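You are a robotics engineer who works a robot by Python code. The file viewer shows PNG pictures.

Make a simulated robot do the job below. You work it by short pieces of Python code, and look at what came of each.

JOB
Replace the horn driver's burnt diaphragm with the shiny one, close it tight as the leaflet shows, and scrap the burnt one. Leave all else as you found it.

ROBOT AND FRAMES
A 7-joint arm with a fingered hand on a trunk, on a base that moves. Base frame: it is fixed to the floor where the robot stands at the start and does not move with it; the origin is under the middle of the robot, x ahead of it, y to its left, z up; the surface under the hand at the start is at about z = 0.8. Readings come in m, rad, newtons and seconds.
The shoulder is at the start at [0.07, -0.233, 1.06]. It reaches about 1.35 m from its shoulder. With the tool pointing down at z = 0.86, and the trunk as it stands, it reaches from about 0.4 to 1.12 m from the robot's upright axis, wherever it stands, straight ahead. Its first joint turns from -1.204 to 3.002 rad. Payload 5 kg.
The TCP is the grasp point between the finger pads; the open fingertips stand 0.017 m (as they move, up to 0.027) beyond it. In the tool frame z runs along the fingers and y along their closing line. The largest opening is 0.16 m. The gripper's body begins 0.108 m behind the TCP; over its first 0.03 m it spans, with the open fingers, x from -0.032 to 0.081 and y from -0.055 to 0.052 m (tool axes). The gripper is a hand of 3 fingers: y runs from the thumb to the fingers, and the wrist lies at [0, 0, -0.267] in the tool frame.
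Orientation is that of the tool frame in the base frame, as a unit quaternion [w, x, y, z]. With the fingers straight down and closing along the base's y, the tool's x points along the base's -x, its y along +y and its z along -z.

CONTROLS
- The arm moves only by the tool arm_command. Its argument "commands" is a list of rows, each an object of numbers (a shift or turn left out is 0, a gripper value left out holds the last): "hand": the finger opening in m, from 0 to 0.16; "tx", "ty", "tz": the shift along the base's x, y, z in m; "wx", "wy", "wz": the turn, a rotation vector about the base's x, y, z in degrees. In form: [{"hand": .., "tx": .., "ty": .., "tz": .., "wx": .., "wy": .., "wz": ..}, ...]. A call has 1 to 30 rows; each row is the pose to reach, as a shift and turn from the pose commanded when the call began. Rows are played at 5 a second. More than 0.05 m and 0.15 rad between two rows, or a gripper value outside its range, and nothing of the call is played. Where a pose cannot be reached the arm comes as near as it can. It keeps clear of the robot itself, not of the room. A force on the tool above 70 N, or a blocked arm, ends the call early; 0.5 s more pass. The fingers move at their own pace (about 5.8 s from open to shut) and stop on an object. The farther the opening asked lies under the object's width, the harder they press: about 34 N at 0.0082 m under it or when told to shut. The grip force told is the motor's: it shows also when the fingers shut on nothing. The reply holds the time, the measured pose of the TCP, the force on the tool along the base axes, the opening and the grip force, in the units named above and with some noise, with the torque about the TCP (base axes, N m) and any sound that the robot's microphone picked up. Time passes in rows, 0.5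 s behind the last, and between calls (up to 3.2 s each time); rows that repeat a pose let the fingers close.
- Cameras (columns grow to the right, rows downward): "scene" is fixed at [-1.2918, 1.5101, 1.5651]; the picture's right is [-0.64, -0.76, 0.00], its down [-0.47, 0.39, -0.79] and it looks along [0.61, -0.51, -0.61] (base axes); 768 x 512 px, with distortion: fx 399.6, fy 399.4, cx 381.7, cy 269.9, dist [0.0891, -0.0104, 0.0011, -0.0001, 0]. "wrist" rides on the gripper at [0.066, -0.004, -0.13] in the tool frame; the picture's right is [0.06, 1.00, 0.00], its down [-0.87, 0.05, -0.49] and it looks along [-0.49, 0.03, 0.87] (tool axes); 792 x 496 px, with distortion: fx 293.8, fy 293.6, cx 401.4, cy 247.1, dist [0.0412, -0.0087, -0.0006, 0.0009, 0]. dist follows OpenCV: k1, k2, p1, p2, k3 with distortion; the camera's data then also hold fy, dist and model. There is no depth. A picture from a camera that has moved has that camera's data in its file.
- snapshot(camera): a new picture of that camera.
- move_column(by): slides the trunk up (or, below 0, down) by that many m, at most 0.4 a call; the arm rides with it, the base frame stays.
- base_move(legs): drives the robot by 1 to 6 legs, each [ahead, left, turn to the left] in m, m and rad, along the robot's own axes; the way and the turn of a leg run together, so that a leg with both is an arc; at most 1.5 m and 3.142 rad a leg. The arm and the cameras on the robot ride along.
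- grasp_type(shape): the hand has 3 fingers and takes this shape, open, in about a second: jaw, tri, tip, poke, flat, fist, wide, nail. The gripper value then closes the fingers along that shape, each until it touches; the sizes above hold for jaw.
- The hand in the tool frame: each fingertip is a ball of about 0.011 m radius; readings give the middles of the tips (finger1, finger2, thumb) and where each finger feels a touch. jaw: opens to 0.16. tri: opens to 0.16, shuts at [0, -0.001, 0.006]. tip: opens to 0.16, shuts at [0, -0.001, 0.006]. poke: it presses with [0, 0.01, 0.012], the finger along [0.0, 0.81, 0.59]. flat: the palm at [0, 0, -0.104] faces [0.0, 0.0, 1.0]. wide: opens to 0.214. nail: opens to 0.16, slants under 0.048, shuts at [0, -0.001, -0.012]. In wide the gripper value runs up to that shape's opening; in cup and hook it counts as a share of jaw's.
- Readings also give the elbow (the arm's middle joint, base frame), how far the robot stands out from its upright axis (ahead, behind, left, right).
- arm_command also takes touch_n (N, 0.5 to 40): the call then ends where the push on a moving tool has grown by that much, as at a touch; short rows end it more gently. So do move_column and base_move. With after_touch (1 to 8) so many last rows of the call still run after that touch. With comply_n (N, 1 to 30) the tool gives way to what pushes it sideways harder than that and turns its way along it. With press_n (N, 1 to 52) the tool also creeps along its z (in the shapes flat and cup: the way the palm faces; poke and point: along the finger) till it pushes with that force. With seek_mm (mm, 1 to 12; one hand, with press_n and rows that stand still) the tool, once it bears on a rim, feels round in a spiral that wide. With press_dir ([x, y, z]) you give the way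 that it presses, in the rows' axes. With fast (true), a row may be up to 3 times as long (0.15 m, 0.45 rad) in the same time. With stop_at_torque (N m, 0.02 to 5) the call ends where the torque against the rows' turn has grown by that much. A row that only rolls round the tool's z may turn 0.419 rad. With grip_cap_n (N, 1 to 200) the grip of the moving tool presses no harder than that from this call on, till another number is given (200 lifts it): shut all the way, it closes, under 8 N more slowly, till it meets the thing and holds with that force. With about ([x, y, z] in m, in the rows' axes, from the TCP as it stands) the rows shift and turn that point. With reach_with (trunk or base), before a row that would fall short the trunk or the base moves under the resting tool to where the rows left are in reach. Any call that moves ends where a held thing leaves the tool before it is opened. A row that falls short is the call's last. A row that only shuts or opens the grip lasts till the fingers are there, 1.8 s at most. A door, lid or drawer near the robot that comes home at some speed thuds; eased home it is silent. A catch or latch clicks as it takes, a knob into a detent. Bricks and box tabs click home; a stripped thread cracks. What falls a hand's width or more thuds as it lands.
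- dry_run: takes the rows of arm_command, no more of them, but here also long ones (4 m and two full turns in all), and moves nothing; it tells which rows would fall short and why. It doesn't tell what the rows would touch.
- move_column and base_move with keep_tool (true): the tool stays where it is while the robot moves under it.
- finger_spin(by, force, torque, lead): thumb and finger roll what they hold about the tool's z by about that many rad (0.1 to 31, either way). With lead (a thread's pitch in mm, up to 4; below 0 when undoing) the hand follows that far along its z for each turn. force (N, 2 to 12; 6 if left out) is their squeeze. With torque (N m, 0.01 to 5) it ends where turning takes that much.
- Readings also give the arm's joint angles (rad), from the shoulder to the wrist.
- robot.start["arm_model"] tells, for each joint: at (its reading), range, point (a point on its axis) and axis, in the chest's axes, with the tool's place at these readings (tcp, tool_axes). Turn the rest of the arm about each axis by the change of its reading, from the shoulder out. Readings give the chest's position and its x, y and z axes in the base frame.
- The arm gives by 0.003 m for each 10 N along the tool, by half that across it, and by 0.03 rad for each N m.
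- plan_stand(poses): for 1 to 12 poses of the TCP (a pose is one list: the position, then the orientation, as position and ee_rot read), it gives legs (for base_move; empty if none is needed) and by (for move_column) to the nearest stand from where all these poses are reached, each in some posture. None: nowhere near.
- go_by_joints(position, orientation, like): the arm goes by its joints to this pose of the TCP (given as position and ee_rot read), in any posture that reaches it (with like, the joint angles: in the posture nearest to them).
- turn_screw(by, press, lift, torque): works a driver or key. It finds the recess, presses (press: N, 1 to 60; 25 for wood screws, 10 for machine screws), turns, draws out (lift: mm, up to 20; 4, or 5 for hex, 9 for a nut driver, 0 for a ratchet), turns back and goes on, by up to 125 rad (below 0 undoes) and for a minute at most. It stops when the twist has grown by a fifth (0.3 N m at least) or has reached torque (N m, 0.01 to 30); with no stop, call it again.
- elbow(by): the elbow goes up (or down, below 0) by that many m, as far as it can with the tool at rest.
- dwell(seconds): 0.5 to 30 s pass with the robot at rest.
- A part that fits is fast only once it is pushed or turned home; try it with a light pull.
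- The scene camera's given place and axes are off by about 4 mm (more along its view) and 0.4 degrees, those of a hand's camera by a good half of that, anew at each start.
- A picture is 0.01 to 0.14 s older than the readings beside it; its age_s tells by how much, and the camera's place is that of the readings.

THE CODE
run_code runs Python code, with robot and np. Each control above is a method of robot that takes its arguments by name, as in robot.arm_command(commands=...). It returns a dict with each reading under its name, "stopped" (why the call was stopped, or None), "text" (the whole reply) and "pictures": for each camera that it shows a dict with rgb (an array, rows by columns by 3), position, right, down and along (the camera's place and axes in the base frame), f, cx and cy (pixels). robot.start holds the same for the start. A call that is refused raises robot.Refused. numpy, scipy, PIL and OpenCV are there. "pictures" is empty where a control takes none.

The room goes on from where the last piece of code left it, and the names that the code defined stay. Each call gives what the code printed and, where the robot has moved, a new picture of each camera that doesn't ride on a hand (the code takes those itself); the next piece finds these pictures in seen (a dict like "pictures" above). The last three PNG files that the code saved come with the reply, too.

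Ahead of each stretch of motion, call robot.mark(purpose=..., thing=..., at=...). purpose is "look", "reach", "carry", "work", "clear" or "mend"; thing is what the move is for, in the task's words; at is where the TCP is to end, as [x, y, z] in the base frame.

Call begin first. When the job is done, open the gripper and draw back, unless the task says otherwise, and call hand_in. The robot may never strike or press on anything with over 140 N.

Request:
begin()

```text
The code runs in /workdir/runs/start0.
t: 0.0
position: [0.8006, 0.0397, 1.0616]
ee_rot: [0.0, 0.0, 1.0, -0.001]
force: [-0.2, -0.1, -0.3]
moment: [-0.01, 0.02, 0.04]
width: 0.1598
grip_force: 0.0
shape: jaw
fingertips: [[0.015, 0.0893, 0.0063], [-0.0142, 0.089, 0.007], [0.0, -0.0923, 0.0042]]
joint angles: [2.278, 0.162, -1.965, 1.398, -1.461, 0.723, 1.134]
elbow: [0.5074, -0.2892, 1.4108]
trunk travel left (down, up): [-0.45, 0.49]
robot x, y, heading: [0.0007, 0.0015, 0.003]
stands out: [0.864, 0.28, 0.28, 0.385]
chest position: [0.0055, -0.0027, 1.0595]
chest axes: [[1.0, 0.0, -0.0047], [0.0, 1.0, 0.0019], [0.0047, -0.0019, 1.0]]
at 0 s; pictures: scene
```

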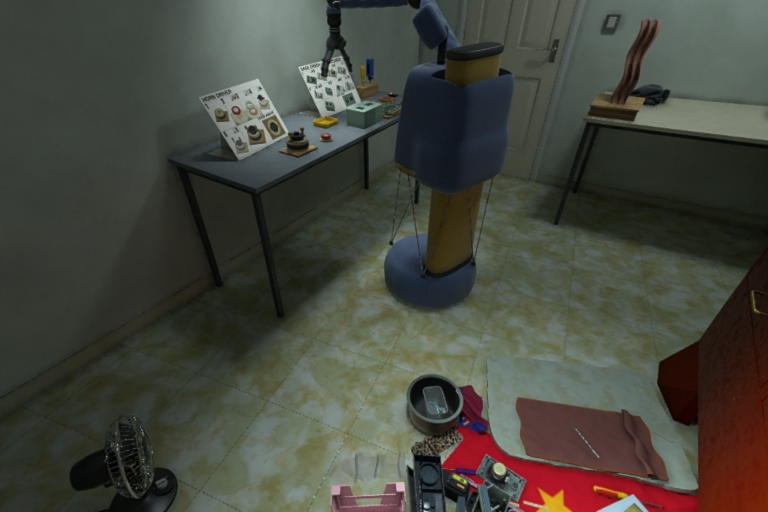

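```python
from PIL import Image
import cv2, json
print(robot.start.keys())
print(robot.start['arm_model'])
s=robot.snapshot(camera='wrist')
print(s['text'])
p=s['pictures']['wrist']
print({k:v for k,v in p.items() if k!='rgb'})
Image.fromarray(p['rgb']).resize((1584,992),Image.LANCZOS).save('w0.png')
w0=p
s=robot.snapshot(camera='scene')
sc0=s['pictures']['scene']
print({k:v for k,v in sc0.items() if k!='rgb'})
Image.fromarray(sc0['rgb']).crop((160,30,430,200)).resize((1620,1020),Image.LANCZOS).save('s0.png')
```

```text
dict_keys(['stopped', 'text', 't', 'position', 'ee_rot', 'force', 'moment', 'width', 'grip_force', 'shape', 'fingertips', 'joint angles', 'elbow', 'trunk travel left (down, up)', 'robot x, y, heading', 'stands out', 'chest position', 'chest axes', 'pictures', 'arm_model'])
{'at': [2.27713, 0.16232, -1.96454, 1.39801, -1.46049, 0.72292, 1.13499], 'range': [[-1.15192, 2.96706], [-0.40143, 2.56563], [-2.56563, 2.56563], [0.03491, 2.51327], [-1.46608, 1.46608], [-2.00713, 2.00713], [-3.00197, 3.00197]], 'point': [[0.065, -0.1433, 0.0011], [0.065, -0.2312, 0.0013], [0.1909, -0.2583, 0.1098], [0.4986, -0.287, 0.3558], [0.7304, 0.0702, 0.3465], [0.7875, 0.0436, 0.2764], [0.7879, 0.0434, 0.2214]], 'axis': [[0.0, -1.0, 0.0019], [0.6526, -0.0014, -0.7577], [0.7478, -0.1604, 0.6443], [-0.5557, 0.3799, 0.7395], [0.6741, -0.3146, 0.6682], [0.4224, 0.9064, 0.0006], [0.0084, -0.0033, -1.0]], 'slides': [False, False, False, False, False, False, False], 'tcp': [0.7897, 0.0427, 0.0097], 'tool_axes': [[-1.0, 0.0003, -0.0084], [0.0003, 1.0, -0.0033], [0.0084, -0.0033, -1.0]]}
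taken
{'position': array([0.7329, 0.0343, 1.1916]), 'right': array([-6.200e-02,  9.981e-01,  3.000e-04]), 'down': array([0.8699, 0.0539, 0.4902]), 'along': array([ 0.4893,  0.0307, -0.8716]), 'f': 293.8, 'cx': 401.4, 'cy': 247.1, 'fy': 293.6, 'dist': array([ 0.0412, -0.0087, -0.0006,  0.0009,  0.    ]), 'model': 'radial', 'age_s': 0.105}
{'position': array([-1.2918,  1.5101,  1.5651]), 'right': array([-0.6449, -0.7643,  0.    ]), 'down': array([-0.4664,  0.3936, -0.7922]), 'along': array([ 0.6055, -0.5109, -0.6103]), 'f': 399.6, 'cx': 381.7, 'cy': 269.9, 'fy': 399.4, 'dist': array([ 0.0891, -0.0104,  0.0011, -0.0001,  0.    ]), 'model': 'radial', 'age_s': 0.09}
at 0 s; pictures: w0.png, s0.png
```

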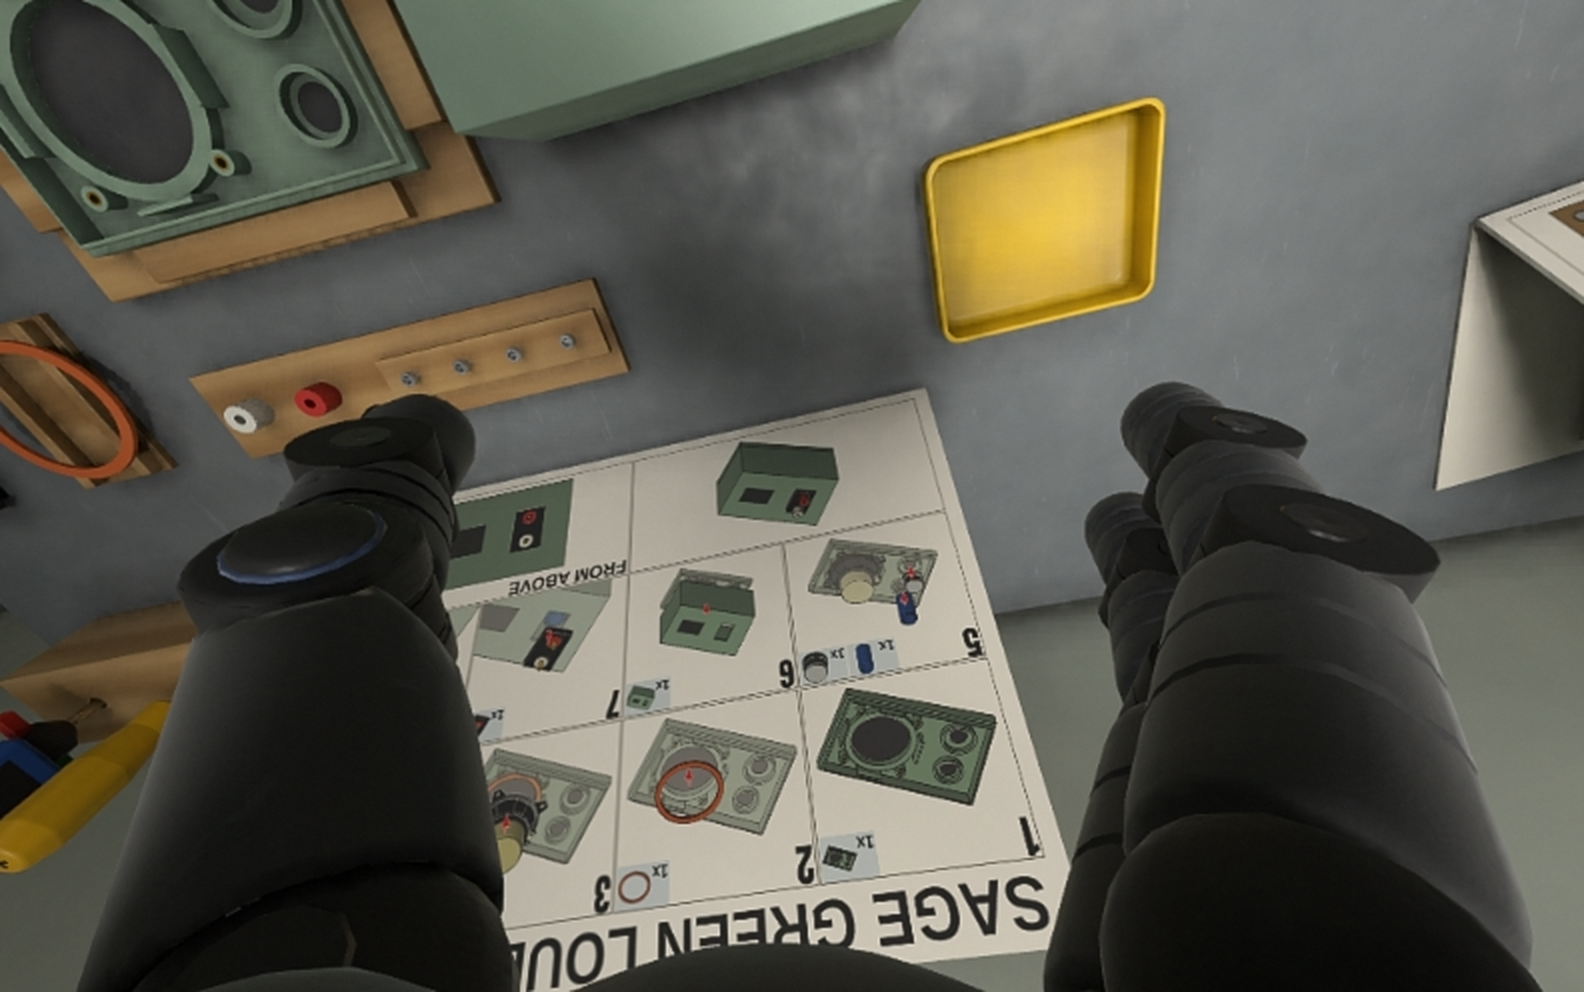

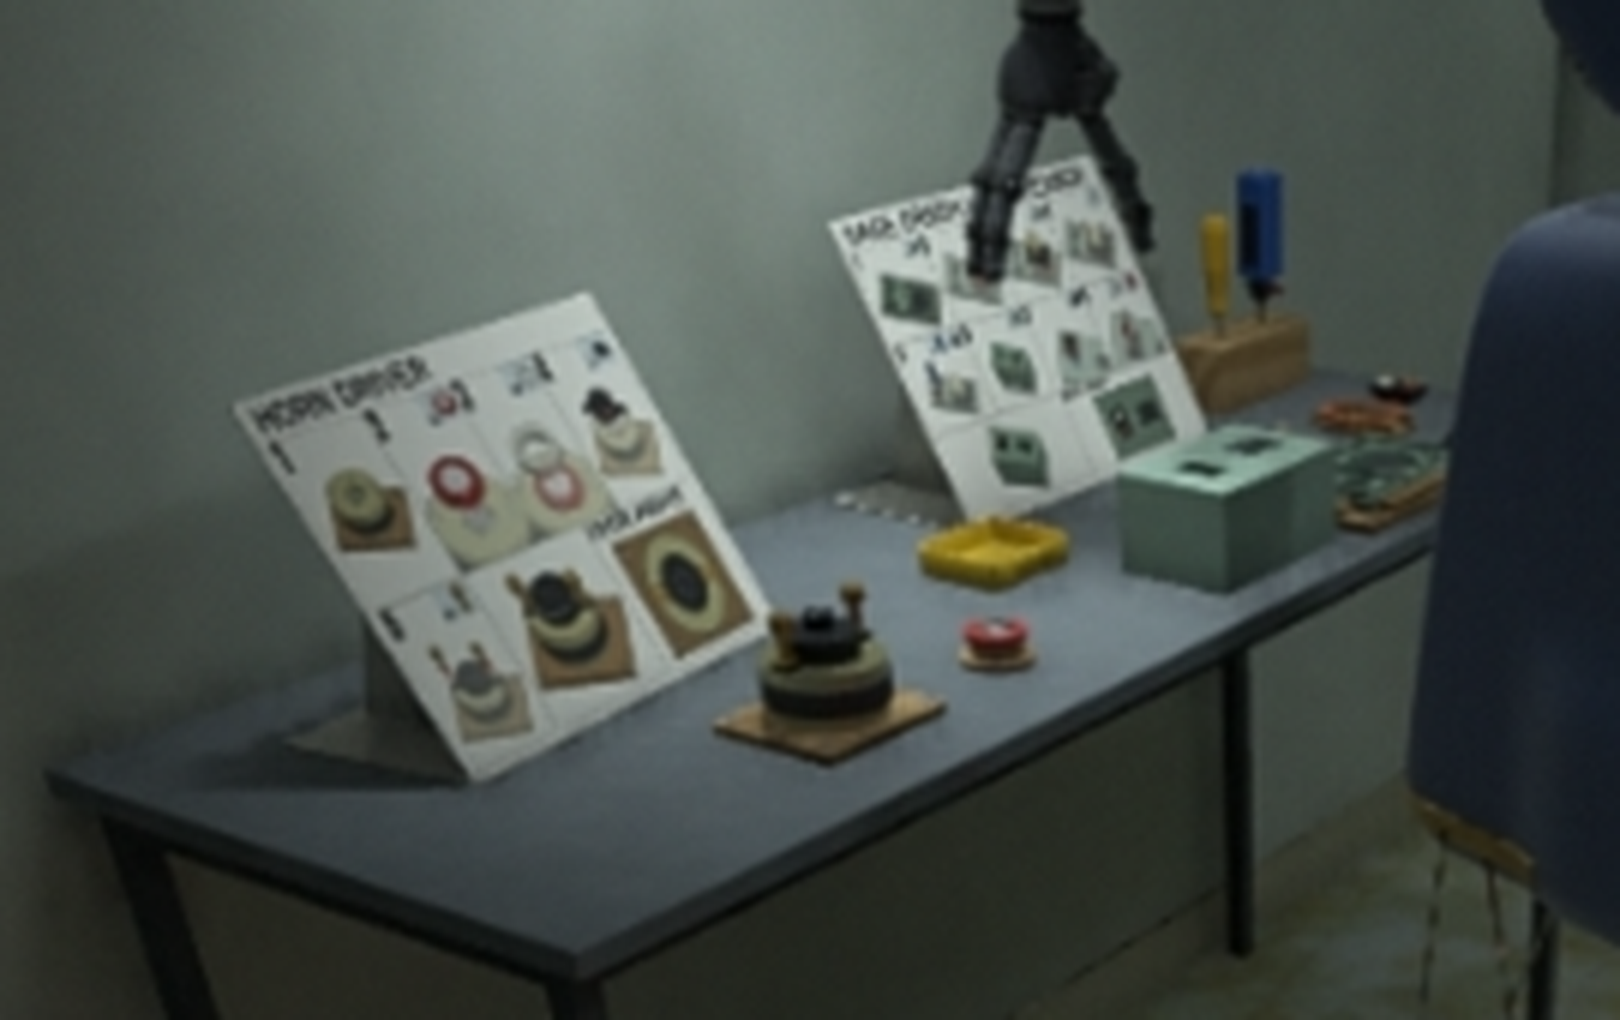

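```python
from scipy.spatial.transform import Rotation as Rot
def K_(p): return np.array([[p['f'],0,p['cx']],[0,p['fy'],p['cy']],[0,0,1.]])
def Rc(p): return np.array([p['right'],p['down'],p['along']]).T
def ray(p,u,v):
    x=cv2.undistortPoints(np.array([[[u,v]]],float),K_(p),np.array(p['dist']))[0,0]
    d=Rc(p)@np.array([x[0],x[1],1.]); return d/np.linalg.norm(d)
def onz(p,u,v,z):
    d=ray(p,u,v); o=np.array(p['position']); return o+d*(z-o[2])/d[2]
def proj(p,X):
    X=np.atleast_2d(np.array(X,float)); c=(X-np.array(p['position']))@Rc(p)
    return cv2.projectPoints(c.reshape(-1,1,3),np.zeros(3),np.zeros(3),K_(p),np.array(p['dist']))[0].reshape(-1,2)
def tri(obs):
    A=np.zeros((3,3));b=np.zeros(3)
    for p,u,v in obs:
        d=ray(p,u,v);M=np.eye(3)-np.outer(d,d);A+=M;b+=M@np.array(p['position'])
    X=np.linalg.solve(A,b)
    return X,[np.round(proj(p,X)[0]-[u,v],1) for p,u,v in obs]
def avg(cam,n=6):
    ims=[]
    for i in range(n):
        p=robot.snapshot(camera=cam)['pictures'][cam]; ims.append(p['rgb'].astype(float))
    p=dict(p); p['rgb']=np.clip(np.mean(ims,0),0,255).astype(np.uint8); return p
from PIL import ImageDraw
def crop(p,box,name,scale=None,gamma=1.0,grid=None,pts=None,rot=False):
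    x0,y0,x1,y1=box
    if scale is None: scale=min(1500/(x1-x0),1100/(y1-y0))
    a=(255*(p['rgb']/255.)**gamma).astype(np.uint8)
    im=Image.fromarray(a).crop(box).resize((int((x1-x0)*scale),int((y1-y0)*scale)),Image.BICUBIC)
    d=ImageDraw.Draw(im)
    if grid:
        for x in range((x0//grid+1)*grid,x1,grid):
            X=(x+.5-x0)*scale; d.line([(X,0),(X,12)],fill=(0,255,255)); d.text((X+2,12),str(x),fill=(0,255,255))
            for y in range((y0//grid+1)*grid,y1,grid):
                Y=(y+.5-y0)*scale; d.ellipse([X-1,Y-1,X+1,Y+1],fill=(0,255,255))
        for y in range((y0//grid+1)*grid,y1,grid):
            Y=(y+.5-y0)*scale; d.line([(0,Y),(12,Y)],fill=(0,255,255)); d.text((14,Y),str(y),fill=(0,255,255))
    if pts is not None:
        for u,v in pts:
            X=(u+.5-x0)*scale;Y=(v+.5-y0)*scale; d.ellipse([X-1.5,Y-1.5,X+1.5,Y+1.5],fill=(255,0,255))
    if rot: im=im.rotate(180)
    im.save(name)
np.set_printoptions(precision=4,suppress=True)
sc0=avg('scene',12)
crop(sc0,(190,70,350,170),'s0.png',gamma=0.75,grid=10)
def S(x,y): return (160+x/6-.5,30+y/6-.5)
for n,(x,y),z in [('board L',(715,725),.81),('board near',(830,762),.8),('board R',(945,708),.8),('knob',(817,615),.88),('new',(997,630),.825),('tray',(993,545),.82),('tab corner',(578,962),.8),('tab c2',(48,772),.8),('leaf',(472,780),.8),('leaf2',(775,625),.8),('edge',(1400,545),.8)]:
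    print(n,onz(sc0,*S(x,y),z))
print(tri([(sc0,*S(993,545)),(w0,1045/2,220/2)]))
```

```text
board L [0.531 0.641 0.81 ]
board near [0.4271 0.5964 0.8   ]
board R [0.4681 0.4592 0.8   ]
knob [0.5233 0.5382 0.88  ]
new [0.5373 0.3566 0.825 ]
tray [0.7474 0.2198 0.82  ]
tab corner [0.2256 0.9175 0.8   ]
tab c2 [0.7795 1.0837 0.8   ]
leaf [0.5692 0.8356 0.8   ]
leaf2 [0.7357 0.4683 0.8   ]
edge [ 0.5447 -0.1267  0.8   ]
(array([0.7647, 0.1919, 0.8057]), [array([2.5, 0.8]), array([8.8, 9.2])])
at 0 s; pictures: s0.png
```

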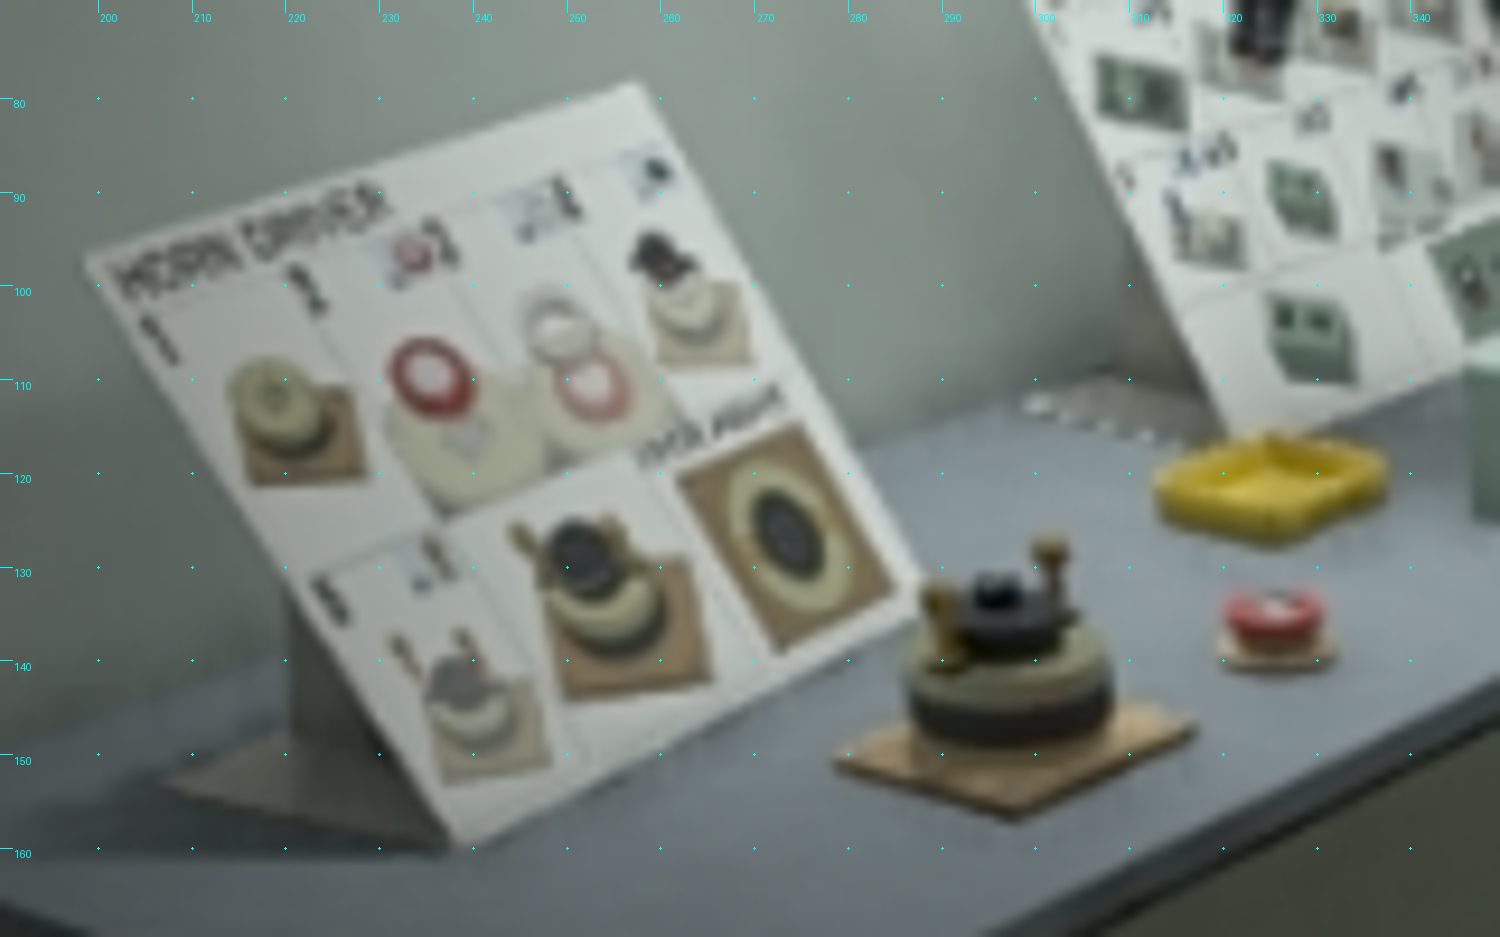

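```python
def q2R(q): return Rot.from_quat([q[1],q[2],q[3],q[0]])
def R2q(R):
    q=R.as_quat(); return [q[3],q[0],q[1],q[2]]
R0=Rot.from_matrix(np.diag([-1.,1,-1]))
def Ry(deg): return Rot.from_euler('z',deg,degrees=True)*R0
st={'r':robot.start}
def cur(): return np.array(st['r']['position']),q2R(st['r']['ee_rot'])
def show(r):
    R=q2R(r['ee_rot']); e=(R*R0.inv()).as_euler('ZYX',degrees=True)
    print('t',r['t'],'pos',r['position'],'ypr',np.round(e,2),'F',r['force'],'M',r['moment'],'w',r['width'],'g',r['grip_force'],'stop',r['stopped'])
    print('  tips',r['fingertips'],'q',r['joint angles'])
    ex={k:v for k,v in r.items() if k not in robot.start and k!='pictures'}
    if ex: print('  ',ex)
def row(dp,dR=None,hand=None):
    d={'tx':float(dp[0]),'ty':float(dp[1]),'tz':float(dp[2])}
    if dR is not None:
        w=dR.as_rotvec(degrees=True); d.update(wx=float(w[0]),wy=float(w[1]),wz=float(w[2]))
    if hand is not None: d['hand']=float(hand)
    return d
p0,Rr=cur()
for P,yaw in [((.56,.36,1.04),20),((.5,.5,1.0),25),((.5,.5,.88),25),((.5,.5,.88),90),((.5,.5,.88),-45),((.76,.18,.83),25),((.55,.34,.82),25),((.42,.7,.82),25)]:
    print(P,yaw,robot.dry_run(commands=[row(np.array(P)-p0,Ry(yaw)*Rr.inv())])['text'])
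```

```text
(0.56, 0.36, 1.04) 20 every row is in reach
fingertips at the last pose, as now bent (base frame): [[0.513, 0.44, 1.034], [0.541, 0.45, 1.034], [0.589, 0.274, 1.036]]
(0.5, 0.5, 1.0) 25 would fall short: row 1 (row 1: the arm would meet the robot's body; short by 0.115 m and 0.087 rad; no clear posture reaches the last pose from here; it does with the base 0.0 m ahead and 0.1 to the left; it does with the tool turned by [0.244, 0.105, 0.0] rad about the base axes; with reach_with the robot looks for a place from which the rows are in reach)
fingertips at the last pose, as now bent (base frame): [[0.446, 0.575, 0.994], [0.474, 0.588, 0.994], [0.537, 0.417, 0.996]]
(0.5, 0.5, 0.88) 25 would fall short: row 1 (row 1: the arm would meet the robot's body; short by 0.107 m and 0.07 rad; no clear posture reaches the last pose from here; it does with the base 0.0 m ahead and 0.1 to the left; it does with the tool turned by [0.244, 0.105, 0.0] rad about the base axes; with reach_with the robot looks for a place from which the rows are in reach)
fingertips at the last pose, as now bent (base frame): [[0.446, 0.575, 0.874], [0.474, 0.588, 0.874], [0.537, 0.417, 0.876]]
(0.5, 0.5, 0.88) 90 would fall short: row 1 (row 1: the arm would meet the robot's body; short by 0.131 m and 0.349 rad; no clear posture reaches the last pose from here; it does with the base 0.0 m ahead and 0.1 to the left; it does with the tool turned by [0.192, 0.192, 0.0] rad about the base axes; with reach_with the robot looks for a place from which the rows are in reach)
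fingertips at the last pose, as now bent (base frame): [[0.408, 0.485, 0.874], [0.408, 0.515, 0.874], [0.59, 0.5, 0.876]]
(0.5, 0.5, 0.88) -45 would fall short: row 1 (row 1: the arm would meet the robot's body; short by 0.095 m and 0.14 rad; no clear posture reaches the last pose from here; it does with the base 0.0 m ahead and 0.1 to the left; it does with the tool turned by [0.192, 0.192, 0.0] rad about the base axes; with reach_with the robot looks for a place from which the rows are in reach)
fingertips at the last pose, as now bent (base frame): [[0.551, 0.574, 0.874], [0.572, 0.553, 0.874], [0.433, 0.435, 0.876]]
(0.76, 0.18, 0.83) 25 every row is in reach
fingertips at the last pose, as now bent (base frame): [[0.706, 0.255, 0.824], [0.734, 0.268, 0.824], [0.797, 0.097, 0.826]]
(0.55, 0.34, 0.82) 25 every row is in reach
fingertips at the last pose, as now bent (base frame): [[0.496, 0.415, 0.814], [0.524, 0.428, 0.814], [0.587, 0.257, 0.816]]
(0.42, 0.7, 0.82) 25 would fall short: row 1 (row 1: the arm would meet the robot's body; short by 0.348 m and 0.192 rad; no clear posture reaches the last pose from here; it does with the base 0.0 m ahead and 0.3 to the left; with reach_with the robot looks for a place from which the rows are in reach)
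fingertips at the last pose, as now bent (base frame): [[0.366, 0.775, 0.814], [0.394, 0.788, 0.814], [0.457, 0.617, 0.816]]
at 0 s; pictures: scene
```

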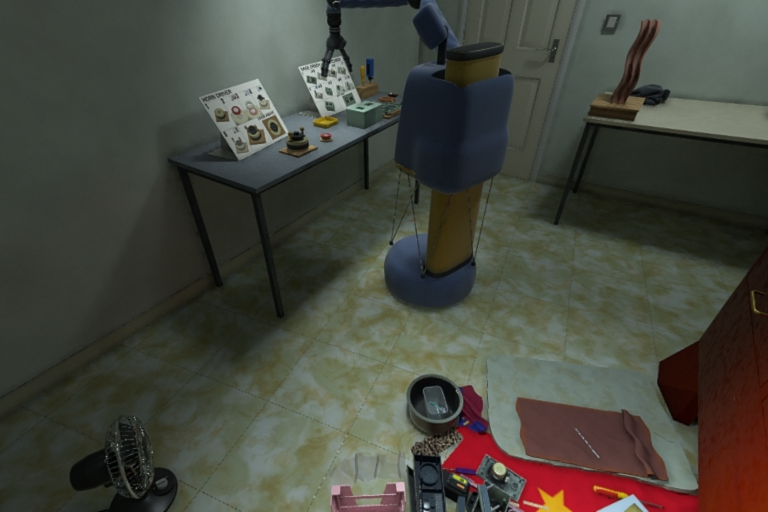

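```python
am=robot.start['arm_model']
def fk(q,full=False):
    T=np.eye(4); pts=[]
    for i in range(7):
        a=np.array(am['axis'][i]);a/=np.linalg.norm(a);p=np.array(am['point'][i])
        pts.append(T[:3,:3]@p+T[:3,3])
        R=Rot.from_rotvec(a*(q[i]-am['at'][i])).as_matrix();M=np.eye(4);M[:3,:3]=R;M[:3,3]=p-R@p;T=T@M
    P=T[:3,:3]@np.array(am['tcp'])+T[:3,3]; R=T[:3,:3]@np.array(am['tool_axes']).T
    return (P,R,pts) if full else (P,R)
from scipy.optimize import least_squares
lo,hi=np.array(am['range']).T
def ik(P,R,q0,w=0.01):
    def f(q):
        p,r=fk(q); return np.r_[p-P,0.3*(Rot.from_matrix(r)*R.inv()).as_rotvec(),w*(q-q0)]
    s=least_squares(f,np.clip(q0,lo+1e-3,hi-1e-3),bounds=(lo,hi)); return s.x,np.linalg.norm(s.fun[:6])
q0=np.array(am['at'])
for P in [(.74,0,.9),(.74,-.1,.9),(.7,-.2,.9),(.65,-.3,.9),(.62,-.15,.82),(.6,-.3,.82),(.66,-.41,.83),(.6,-.6,.83)]:
    for yaw in (-45,0,45):
        q,e=ik(np.array(P)-[0,0,1.06],Ry(yaw),q0); print(P,yaw,np.round(q,2),round(e,4),np.round(fk(q,True)[2][3],2))
for n,u,v,z in [('A',289.5,133.5,.9),('B',301.5,128.5,.9),('knob',296,132,.89),('new',325.5,134.5,.825),('tray',325,120.5,.82)]:
    print(n,onz(sc0,u+2.5,v+.8,z))
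```

```text
(0.74, 0, 0.9) -45 [ 2.07  0.34 -1.88  1.73 -1.36  0.45  2.15] 0.0007 [ 0.54 -0.38  0.26]
(0.74, 0, 0.9) 0 [ 2.12  0.32 -1.95  1.74 -1.3   0.48  1.38] 0.0004 [ 0.54 -0.38  0.27]
(0.74, 0, 0.9) 45 [ 2.17  0.3  -2.03  1.75 -1.21  0.52  0.62] 0.0002 [ 0.52 -0.37  0.3 ]
(0.74, -0.1, 0.9) -45 [ 2.11  0.49 -1.94  1.8  -1.36  0.44  2.05] 0.0007 [ 0.51 -0.46  0.26]
(0.74, -0.1, 0.9) 0 [ 2.15  0.47 -2.01  1.81 -1.3   0.47  1.28] 0.0004 [ 0.5  -0.46  0.27]
(0.74, -0.1, 0.9) 45 [ 2.2   0.45 -2.08  1.82 -1.23  0.5   0.52] 0.0003 [ 0.49 -0.45  0.3 ]
(0.7, -0.2, 0.9) -45 [ 2.18  0.67 -2.    1.94 -1.37  0.43  2.  ] 0.0007 [ 0.45 -0.55  0.25]
(0.7, -0.2, 0.9) 0 [ 2.21  0.65 -2.05  1.94 -1.33  0.44  1.22] 0.0004 [ 0.45 -0.55  0.27]
(0.7, -0.2, 0.9) 45 [ 2.26  0.64 -2.12  1.95 -1.27  0.46  0.45] 0.0004 [ 0.44 -0.54  0.29]
(0.65, -0.3, 0.9) -45 [ 2.26  0.86 -2.07  2.05 -1.41  0.41  1.9 ] 0.0007 [ 0.38 -0.63  0.24]
(0.65, -0.3, 0.9) 0 [ 2.29  0.85 -2.11  2.06 -1.38  0.42  1.12] 0.0004 [ 0.38 -0.63  0.25]
(0.65, -0.3, 0.9) 45 [ 2.32  0.83 -2.16  2.06 -1.35  0.43  0.34] 0.0005 [ 0.37 -0.62  0.26]
(0.62, -0.15, 0.82) -45 [ 2.1   0.65 -1.99  2.15 -1.27  0.3   2.25] 0.0008 [ 0.48 -0.54  0.23]
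(0.62, -0.15, 0.82) 0 [ 2.12  0.64 -2.02  2.16 -1.24  0.31  1.47] 0.0005 [ 0.47 -0.54  0.24]
(0.62, -0.15, 0.82) 45 [ 2.15  0.63 -2.07  2.16 -1.2   0.32  0.69] 0.0005 [ 0.47 -0.53  0.25]
(0.6, -0.3, 0.82) -45 [ 2.19  0.91 -2.11  2.2  -1.33  0.29  2.  ] 0.0007 [ 0.37 -0.66  0.2 ]
(0.6, -0.3, 0.82) 0 [ 2.22  0.91 -2.14  2.2  -1.31  0.29  1.22] 0.0005 [ 0.37 -0.65  0.21]
(0.6, -0.3, 0.82) 45 [ 2.24  0.9  -2.17  2.21 -1.29  0.29  0.44] 0.0006 [ 0.37 -0.65  0.22]
(0.66, -0.41, 0.83) -45 [ 2.23  1.   -2.18  1.99 -1.4   0.29  1.69] 0.0006 [ 0.34 -0.69  0.19]
(0.66, -0.41, 0.83) 0 [ 2.26  0.99 -2.23  2.   -1.37  0.3   0.91] 0.0005 [ 0.34 -0.68  0.2 ]
(0.66, -0.41, 0.83) 45 [ 2.3   0.97 -2.29  2.   -1.33  0.32  0.14] 0.0006 [ 0.33 -0.68  0.21]
(0.6, -0.6, 0.83) -45 [ 2.58  1.23 -2.56  1.91 -1.47  0.27  1.32] 0.0008 [ 0.2  -0.75  0.16]
(0.6, -0.6, 0.83) 0 [ 2.58  1.23 -2.56  1.91 -1.47  0.27  0.54] 0.0008 [ 0.2  -0.75  0.16]
(0.6, -0.6, 0.83) 45 [ 2.58  1.23 -2.56  1.91 -1.47  0.27 -0.24] 0.0009 [ 0.2  -0.75  0.16]
A [0.4534 0.5966 0.9   ]
B [0.4786 0.515  0.9   ]
knob [0.4786 0.5475 0.89  ]
new [0.5195 0.3538 0.825 ]
tray [0.7241 0.2183 0.82  ]
at 0 s; pictures: none, as the robot has not moved
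```

```python
robot.mark(purpose='reach',thing='horn driver',at=[0.587,0.546,1.06])
r=robot.base_move(legs=[[0,0,0.7]]); st['r']=r; print(r['text'])
w1=avg('wrist',6)
crop(w1,(0,0,792,496),'w1.png',scale=2,rot=True)
print({k:v for k,v in w1.items() if k!='rgb'})
```

```text
t: 2.3
position: [0.5855, 0.5449, 1.0617]
ee_rot: [-0.001, -0.344, 0.939, 0.0]
force: [1.1, 0.6, -0.5]
moment: [0.0, -0.04, 0.02]
width: 0.1599
grip_force: 0.1
shape: jaw
fingertips: [[0.0149, 0.09, 0.0061], [-0.0156, 0.0897, 0.0065], [0.0, -0.0923, 0.0042]]
joint angles: [2.278, 0.164, -1.963, 1.4, -1.461, 0.723, 1.136]
elbow: [0.5731, 0.103, 1.4101]
trunk travel left (down, up): [-0.45, 0.49]
robot x, y, heading: [-0.0003, -0.0018, 0.699]
stands out: [0.864, 0.28, 0.28, 0.386]
chest position: [0.0062, 0.0013, 1.06]
chest axes: [[0.7637, 0.6456, -0.0047], [-0.6456, 0.7637, 0.0021], [0.0049, 0.0014, 1.0]]
{'position': array([0.5376, 0.4972, 1.192 ]), 'right': array([-0.6914,  0.7225,  0.0008]), 'down': array([0.6296, 0.6021, 0.4909]), 'along': array([ 0.3542,  0.34  , -0.8712]), 'f': 293.8, 'cx': 401.4, 'cy': 247.1, 'fy': 293.6, 'dist': array([ 0.0412, -0.0087, -0.0006,  0.0009,  0.    ]), 'model': 'radial', 'age_s': 0.091}
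at 2 s; pictures: scene, w1.png
```

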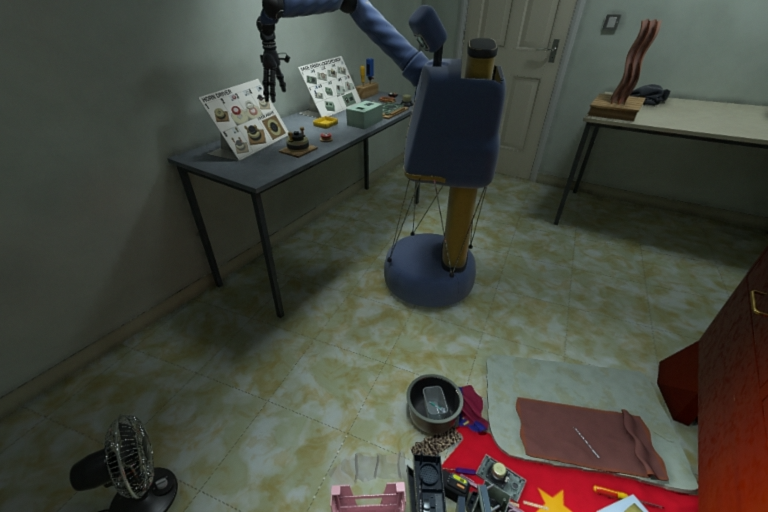

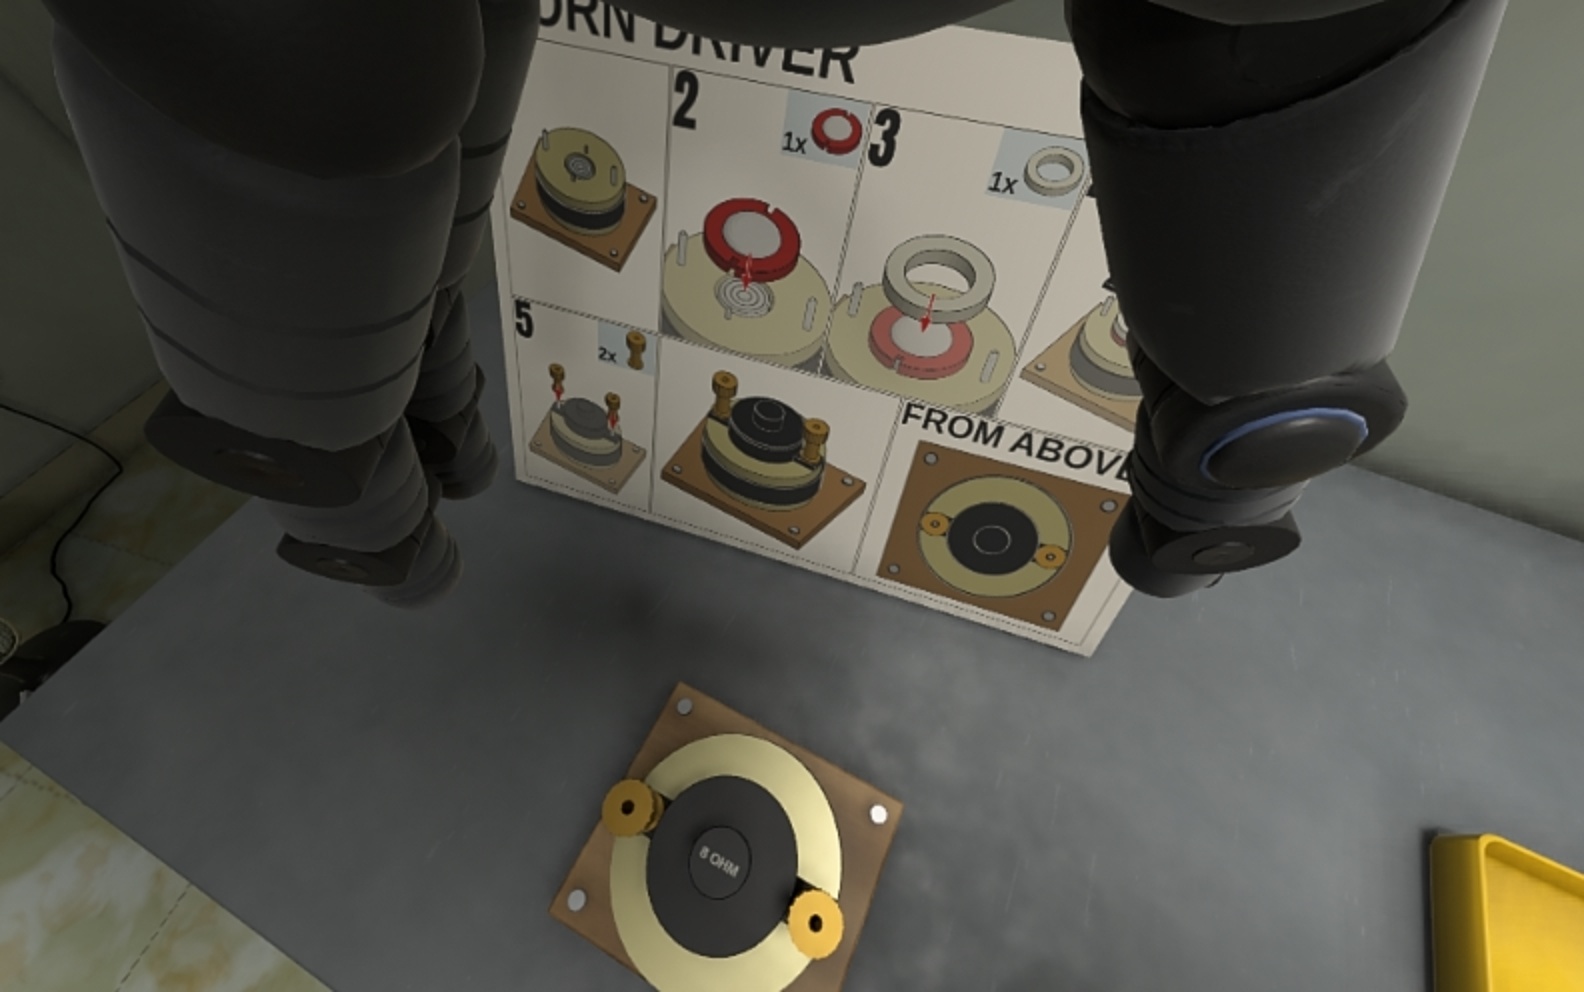

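```python
crop(w1,(220,280,480,470),'a.png',gamma=0.8,rot=True)
crop(w1,(340,210,550,440),'b.png',gamma=0.8,rot=True)
crop(w1,(330,0,530,165),'c.png',gamma=0.8,grid=10)
```

```text
at 2 s; pictures: a.png, b.png, c.png
```

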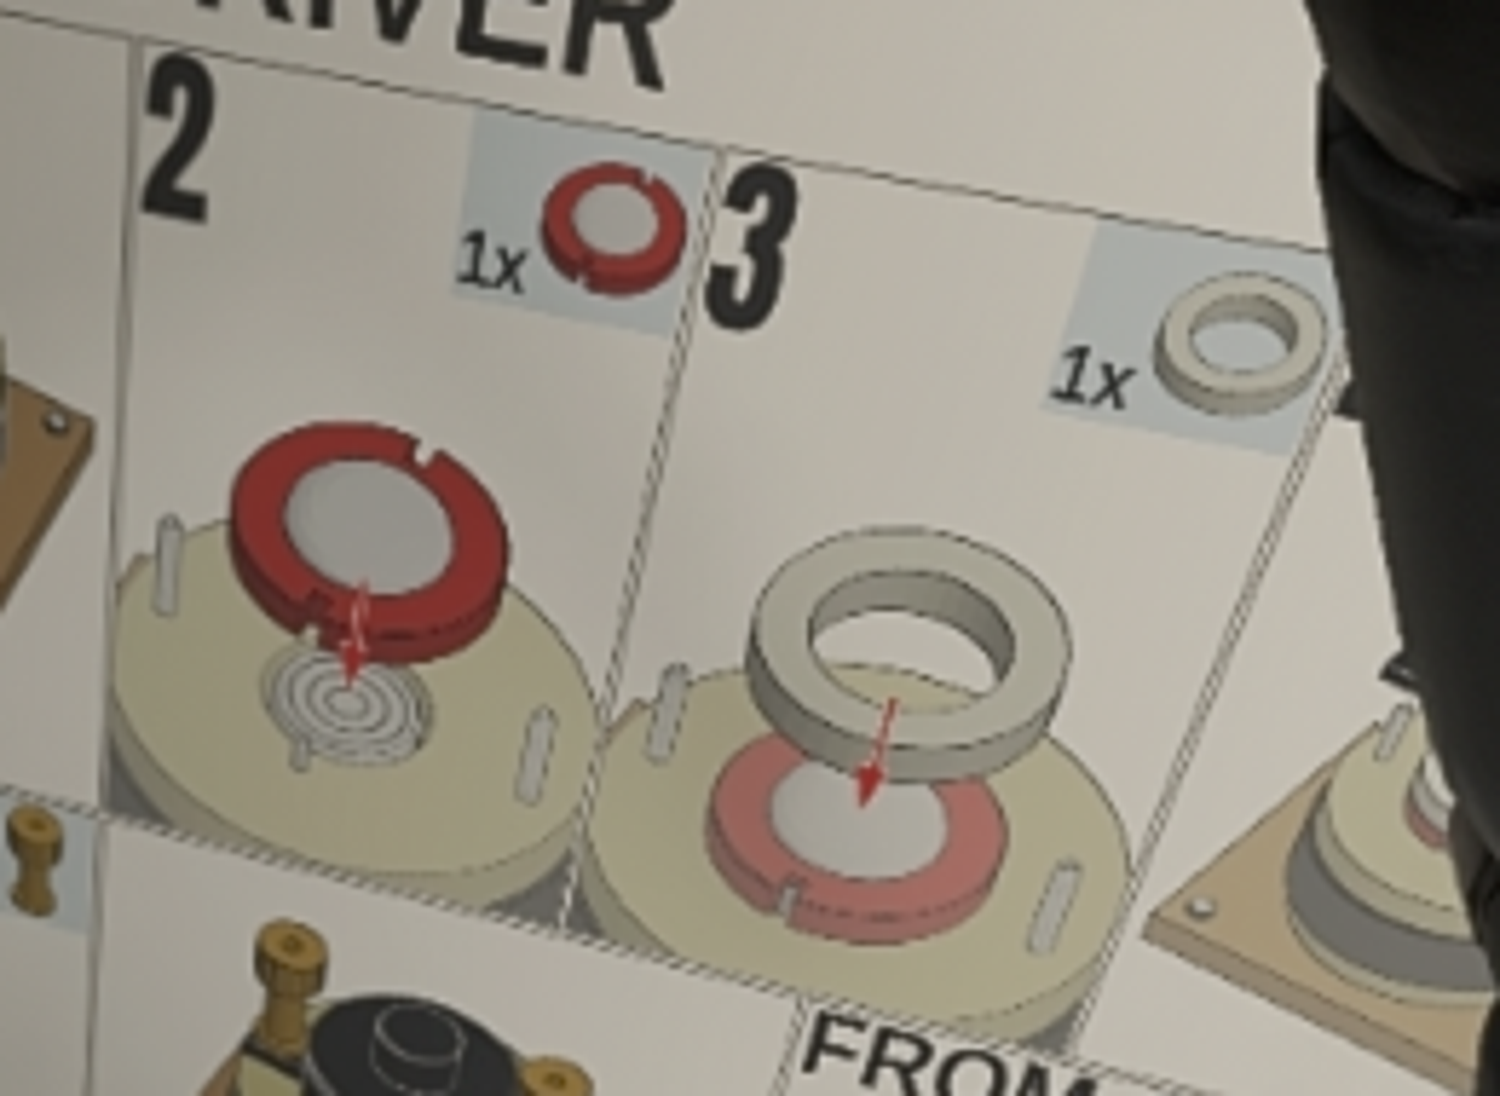

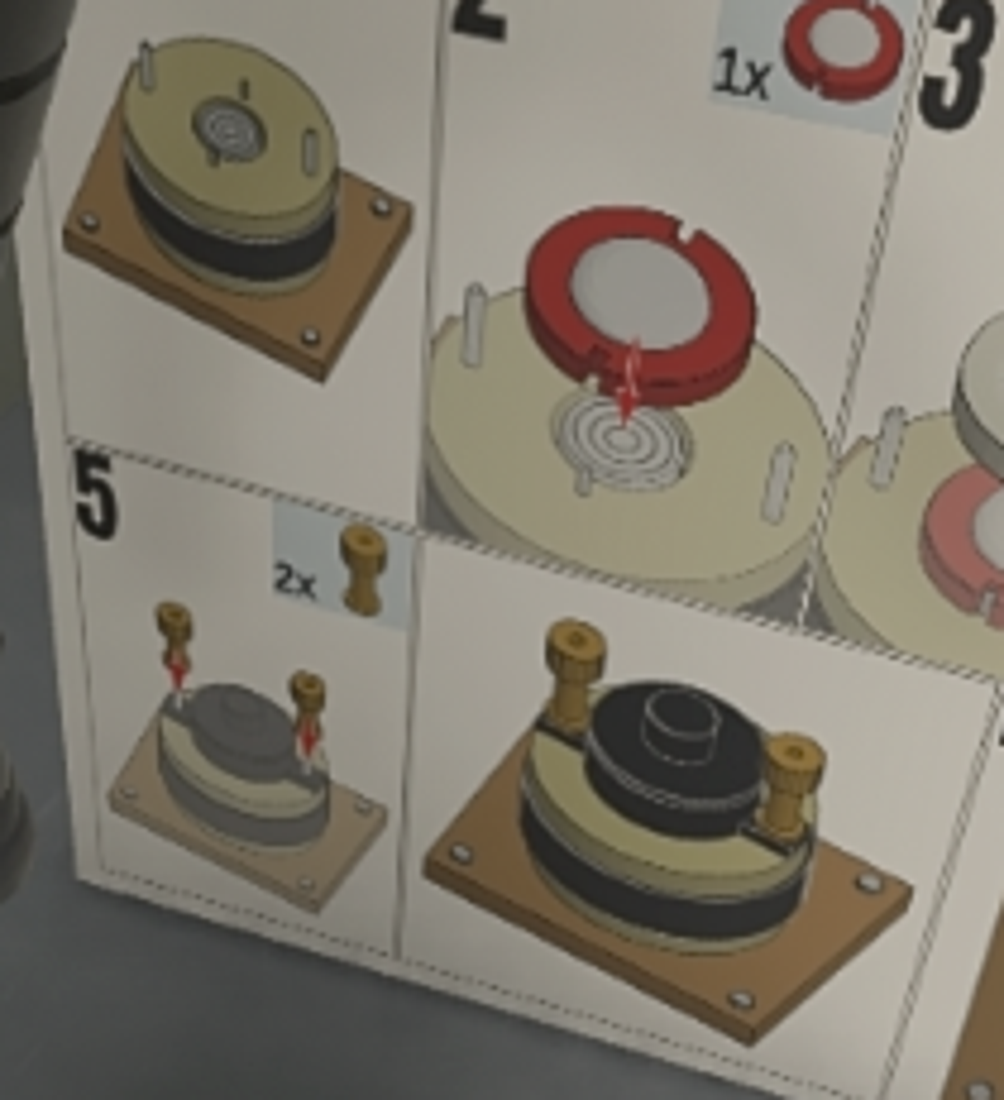

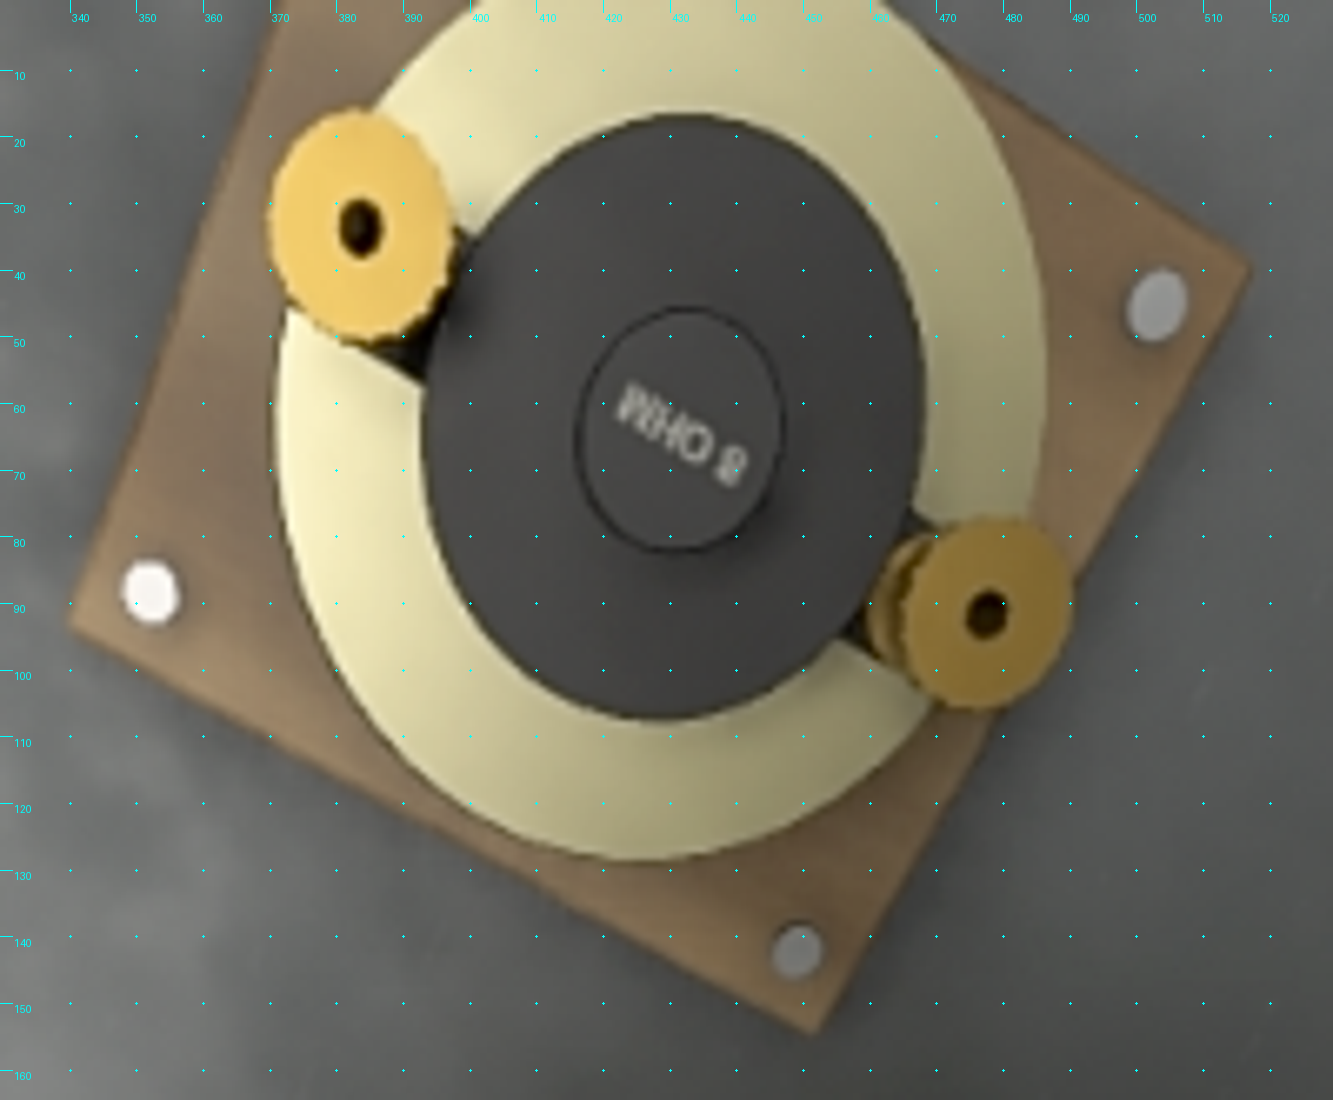

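```python
F1={'B':(383.5,33.7),'A':(477.5,91.8),'K':(431.5,64),'s1':(352,88.3),'s2':(503,45.3),'s3':(449,142.2),'c1':(339.5,93.3),'c2':(517.5,39.3),'c3':(451.5,155),'leaf':(791.5-1091/2,495.5-656/2)}
FS={'A':(289.5,132.8),'B':(301.5,127.6),'K':(296,131.5),'c3':(278.5,150.3),'c2':(298,155.3)}
for k in FS: print(k,tri([(w1,*F1[k]),(sc0,*FS[k])]))
for k in F1: print(k,onz(w1,*F1[k],.9 if k in 'ABK' else .81))
# tray corner & leaflet corner in both wrist pictures
print(tri([(w0,1437/2-.5,489/2-.5),(w1,*F1['leaf'])]))
print(tri([(w0,1477/2-.5,219/2-.5),(w1,*F1['leaf'])]))
print(tri([(w0,1158/2-.5,103/2-.5),(w1,791.5-1486/2,495.5-839/2)]))
```

```text
A (array([0.5035, 0.5667, 0.8867]), [array([ 2.8, 16.6]), array([3. , 0.1])])
B (array([0.532 , 0.4792, 0.8901]), [array([ 7. , 23.1]), array([ 3.2, -0.6])])
K (array([0.5177, 0.5219, 0.8815]), [array([ 4.3, 18.9]), array([ 3.1, -0.2])])
c3 (array([0.5597, 0.6152, 0.793 ]), [array([1.9, 9.3]), array([2.5, 0.5])])
c2 (array([0.432 , 0.5756, 0.8002]), [array([ 1.5, 15.6]), array([ 3. , -0.2])])
B [0.525  0.4655 0.9   ]
A [0.4986 0.5517 0.9   ]
K [0.5122 0.5079 0.9   ]
s1 [0.5824 0.4629 0.81  ]
s2 [0.4413 0.5543 0.81  ]
s3 [0.5448 0.5858 0.81  ]
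c1 [0.5962 0.4558 0.81  ]
c2 [0.428  0.5611 0.81  ]
c3 [0.5528 0.5996 0.81  ]
leaf [0.746  0.4215 0.81  ]
(array([0.819 , 0.4226, 0.8344]), [array([  2.6, -63.2]), array([-36.8,  46.1])])
(array([0.7447, 0.421 , 0.8094]), [array([0.3, 1.4]), array([ 0.3, -1.2])])
(array([0.7362, 0.23  , 0.8474]), [array([13.9, 44. ]), array([ -9.8, -54.3])])
at 2 s; pictures: none, as the robot has not moved
```

```python
sc1=avg('scene',12)
crop(sc1,(295,75,425,150),'a.png',gamma=0.8,grid=10)
crop(sc1,(0,0,768,512),'b.png',gamma=0.6,scale=2)
p0,Rr=cur()
for P,yaw in [((.525,.465,.98),107),((.525,.465,.88),107),((.498,.553,.88),107),((.62,.40,.83),107),((.76,.19,.83),60),((.55,.32,.82),60),((.42,.7,.82),107),((.42,.7,.82),60)]:
    print(P,yaw,robot.dry_run(commands=[row(np.array(P)-p0,Ry(yaw)*Rr.inv())])['text'].split('\n')[0])
```

```text
(0.525, 0.465, 0.98) 107 every row is in reach
(0.525, 0.465, 0.88) 107 every row is in reach
(0.498, 0.553, 0.88) 107 every row is in reach
(0.62, 0.4, 0.83) 107 every row is in reach
(0.76, 0.19, 0.83) 60 every row is in reach
(0.55, 0.32, 0.82) 60 every row is in reach
(0.42, 0.7, 0.82) 107 every row is in reach
(0.42, 0.7, 0.82) 60 every row is in reach
at 2 s; pictures: scene, a.png, b.png
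```

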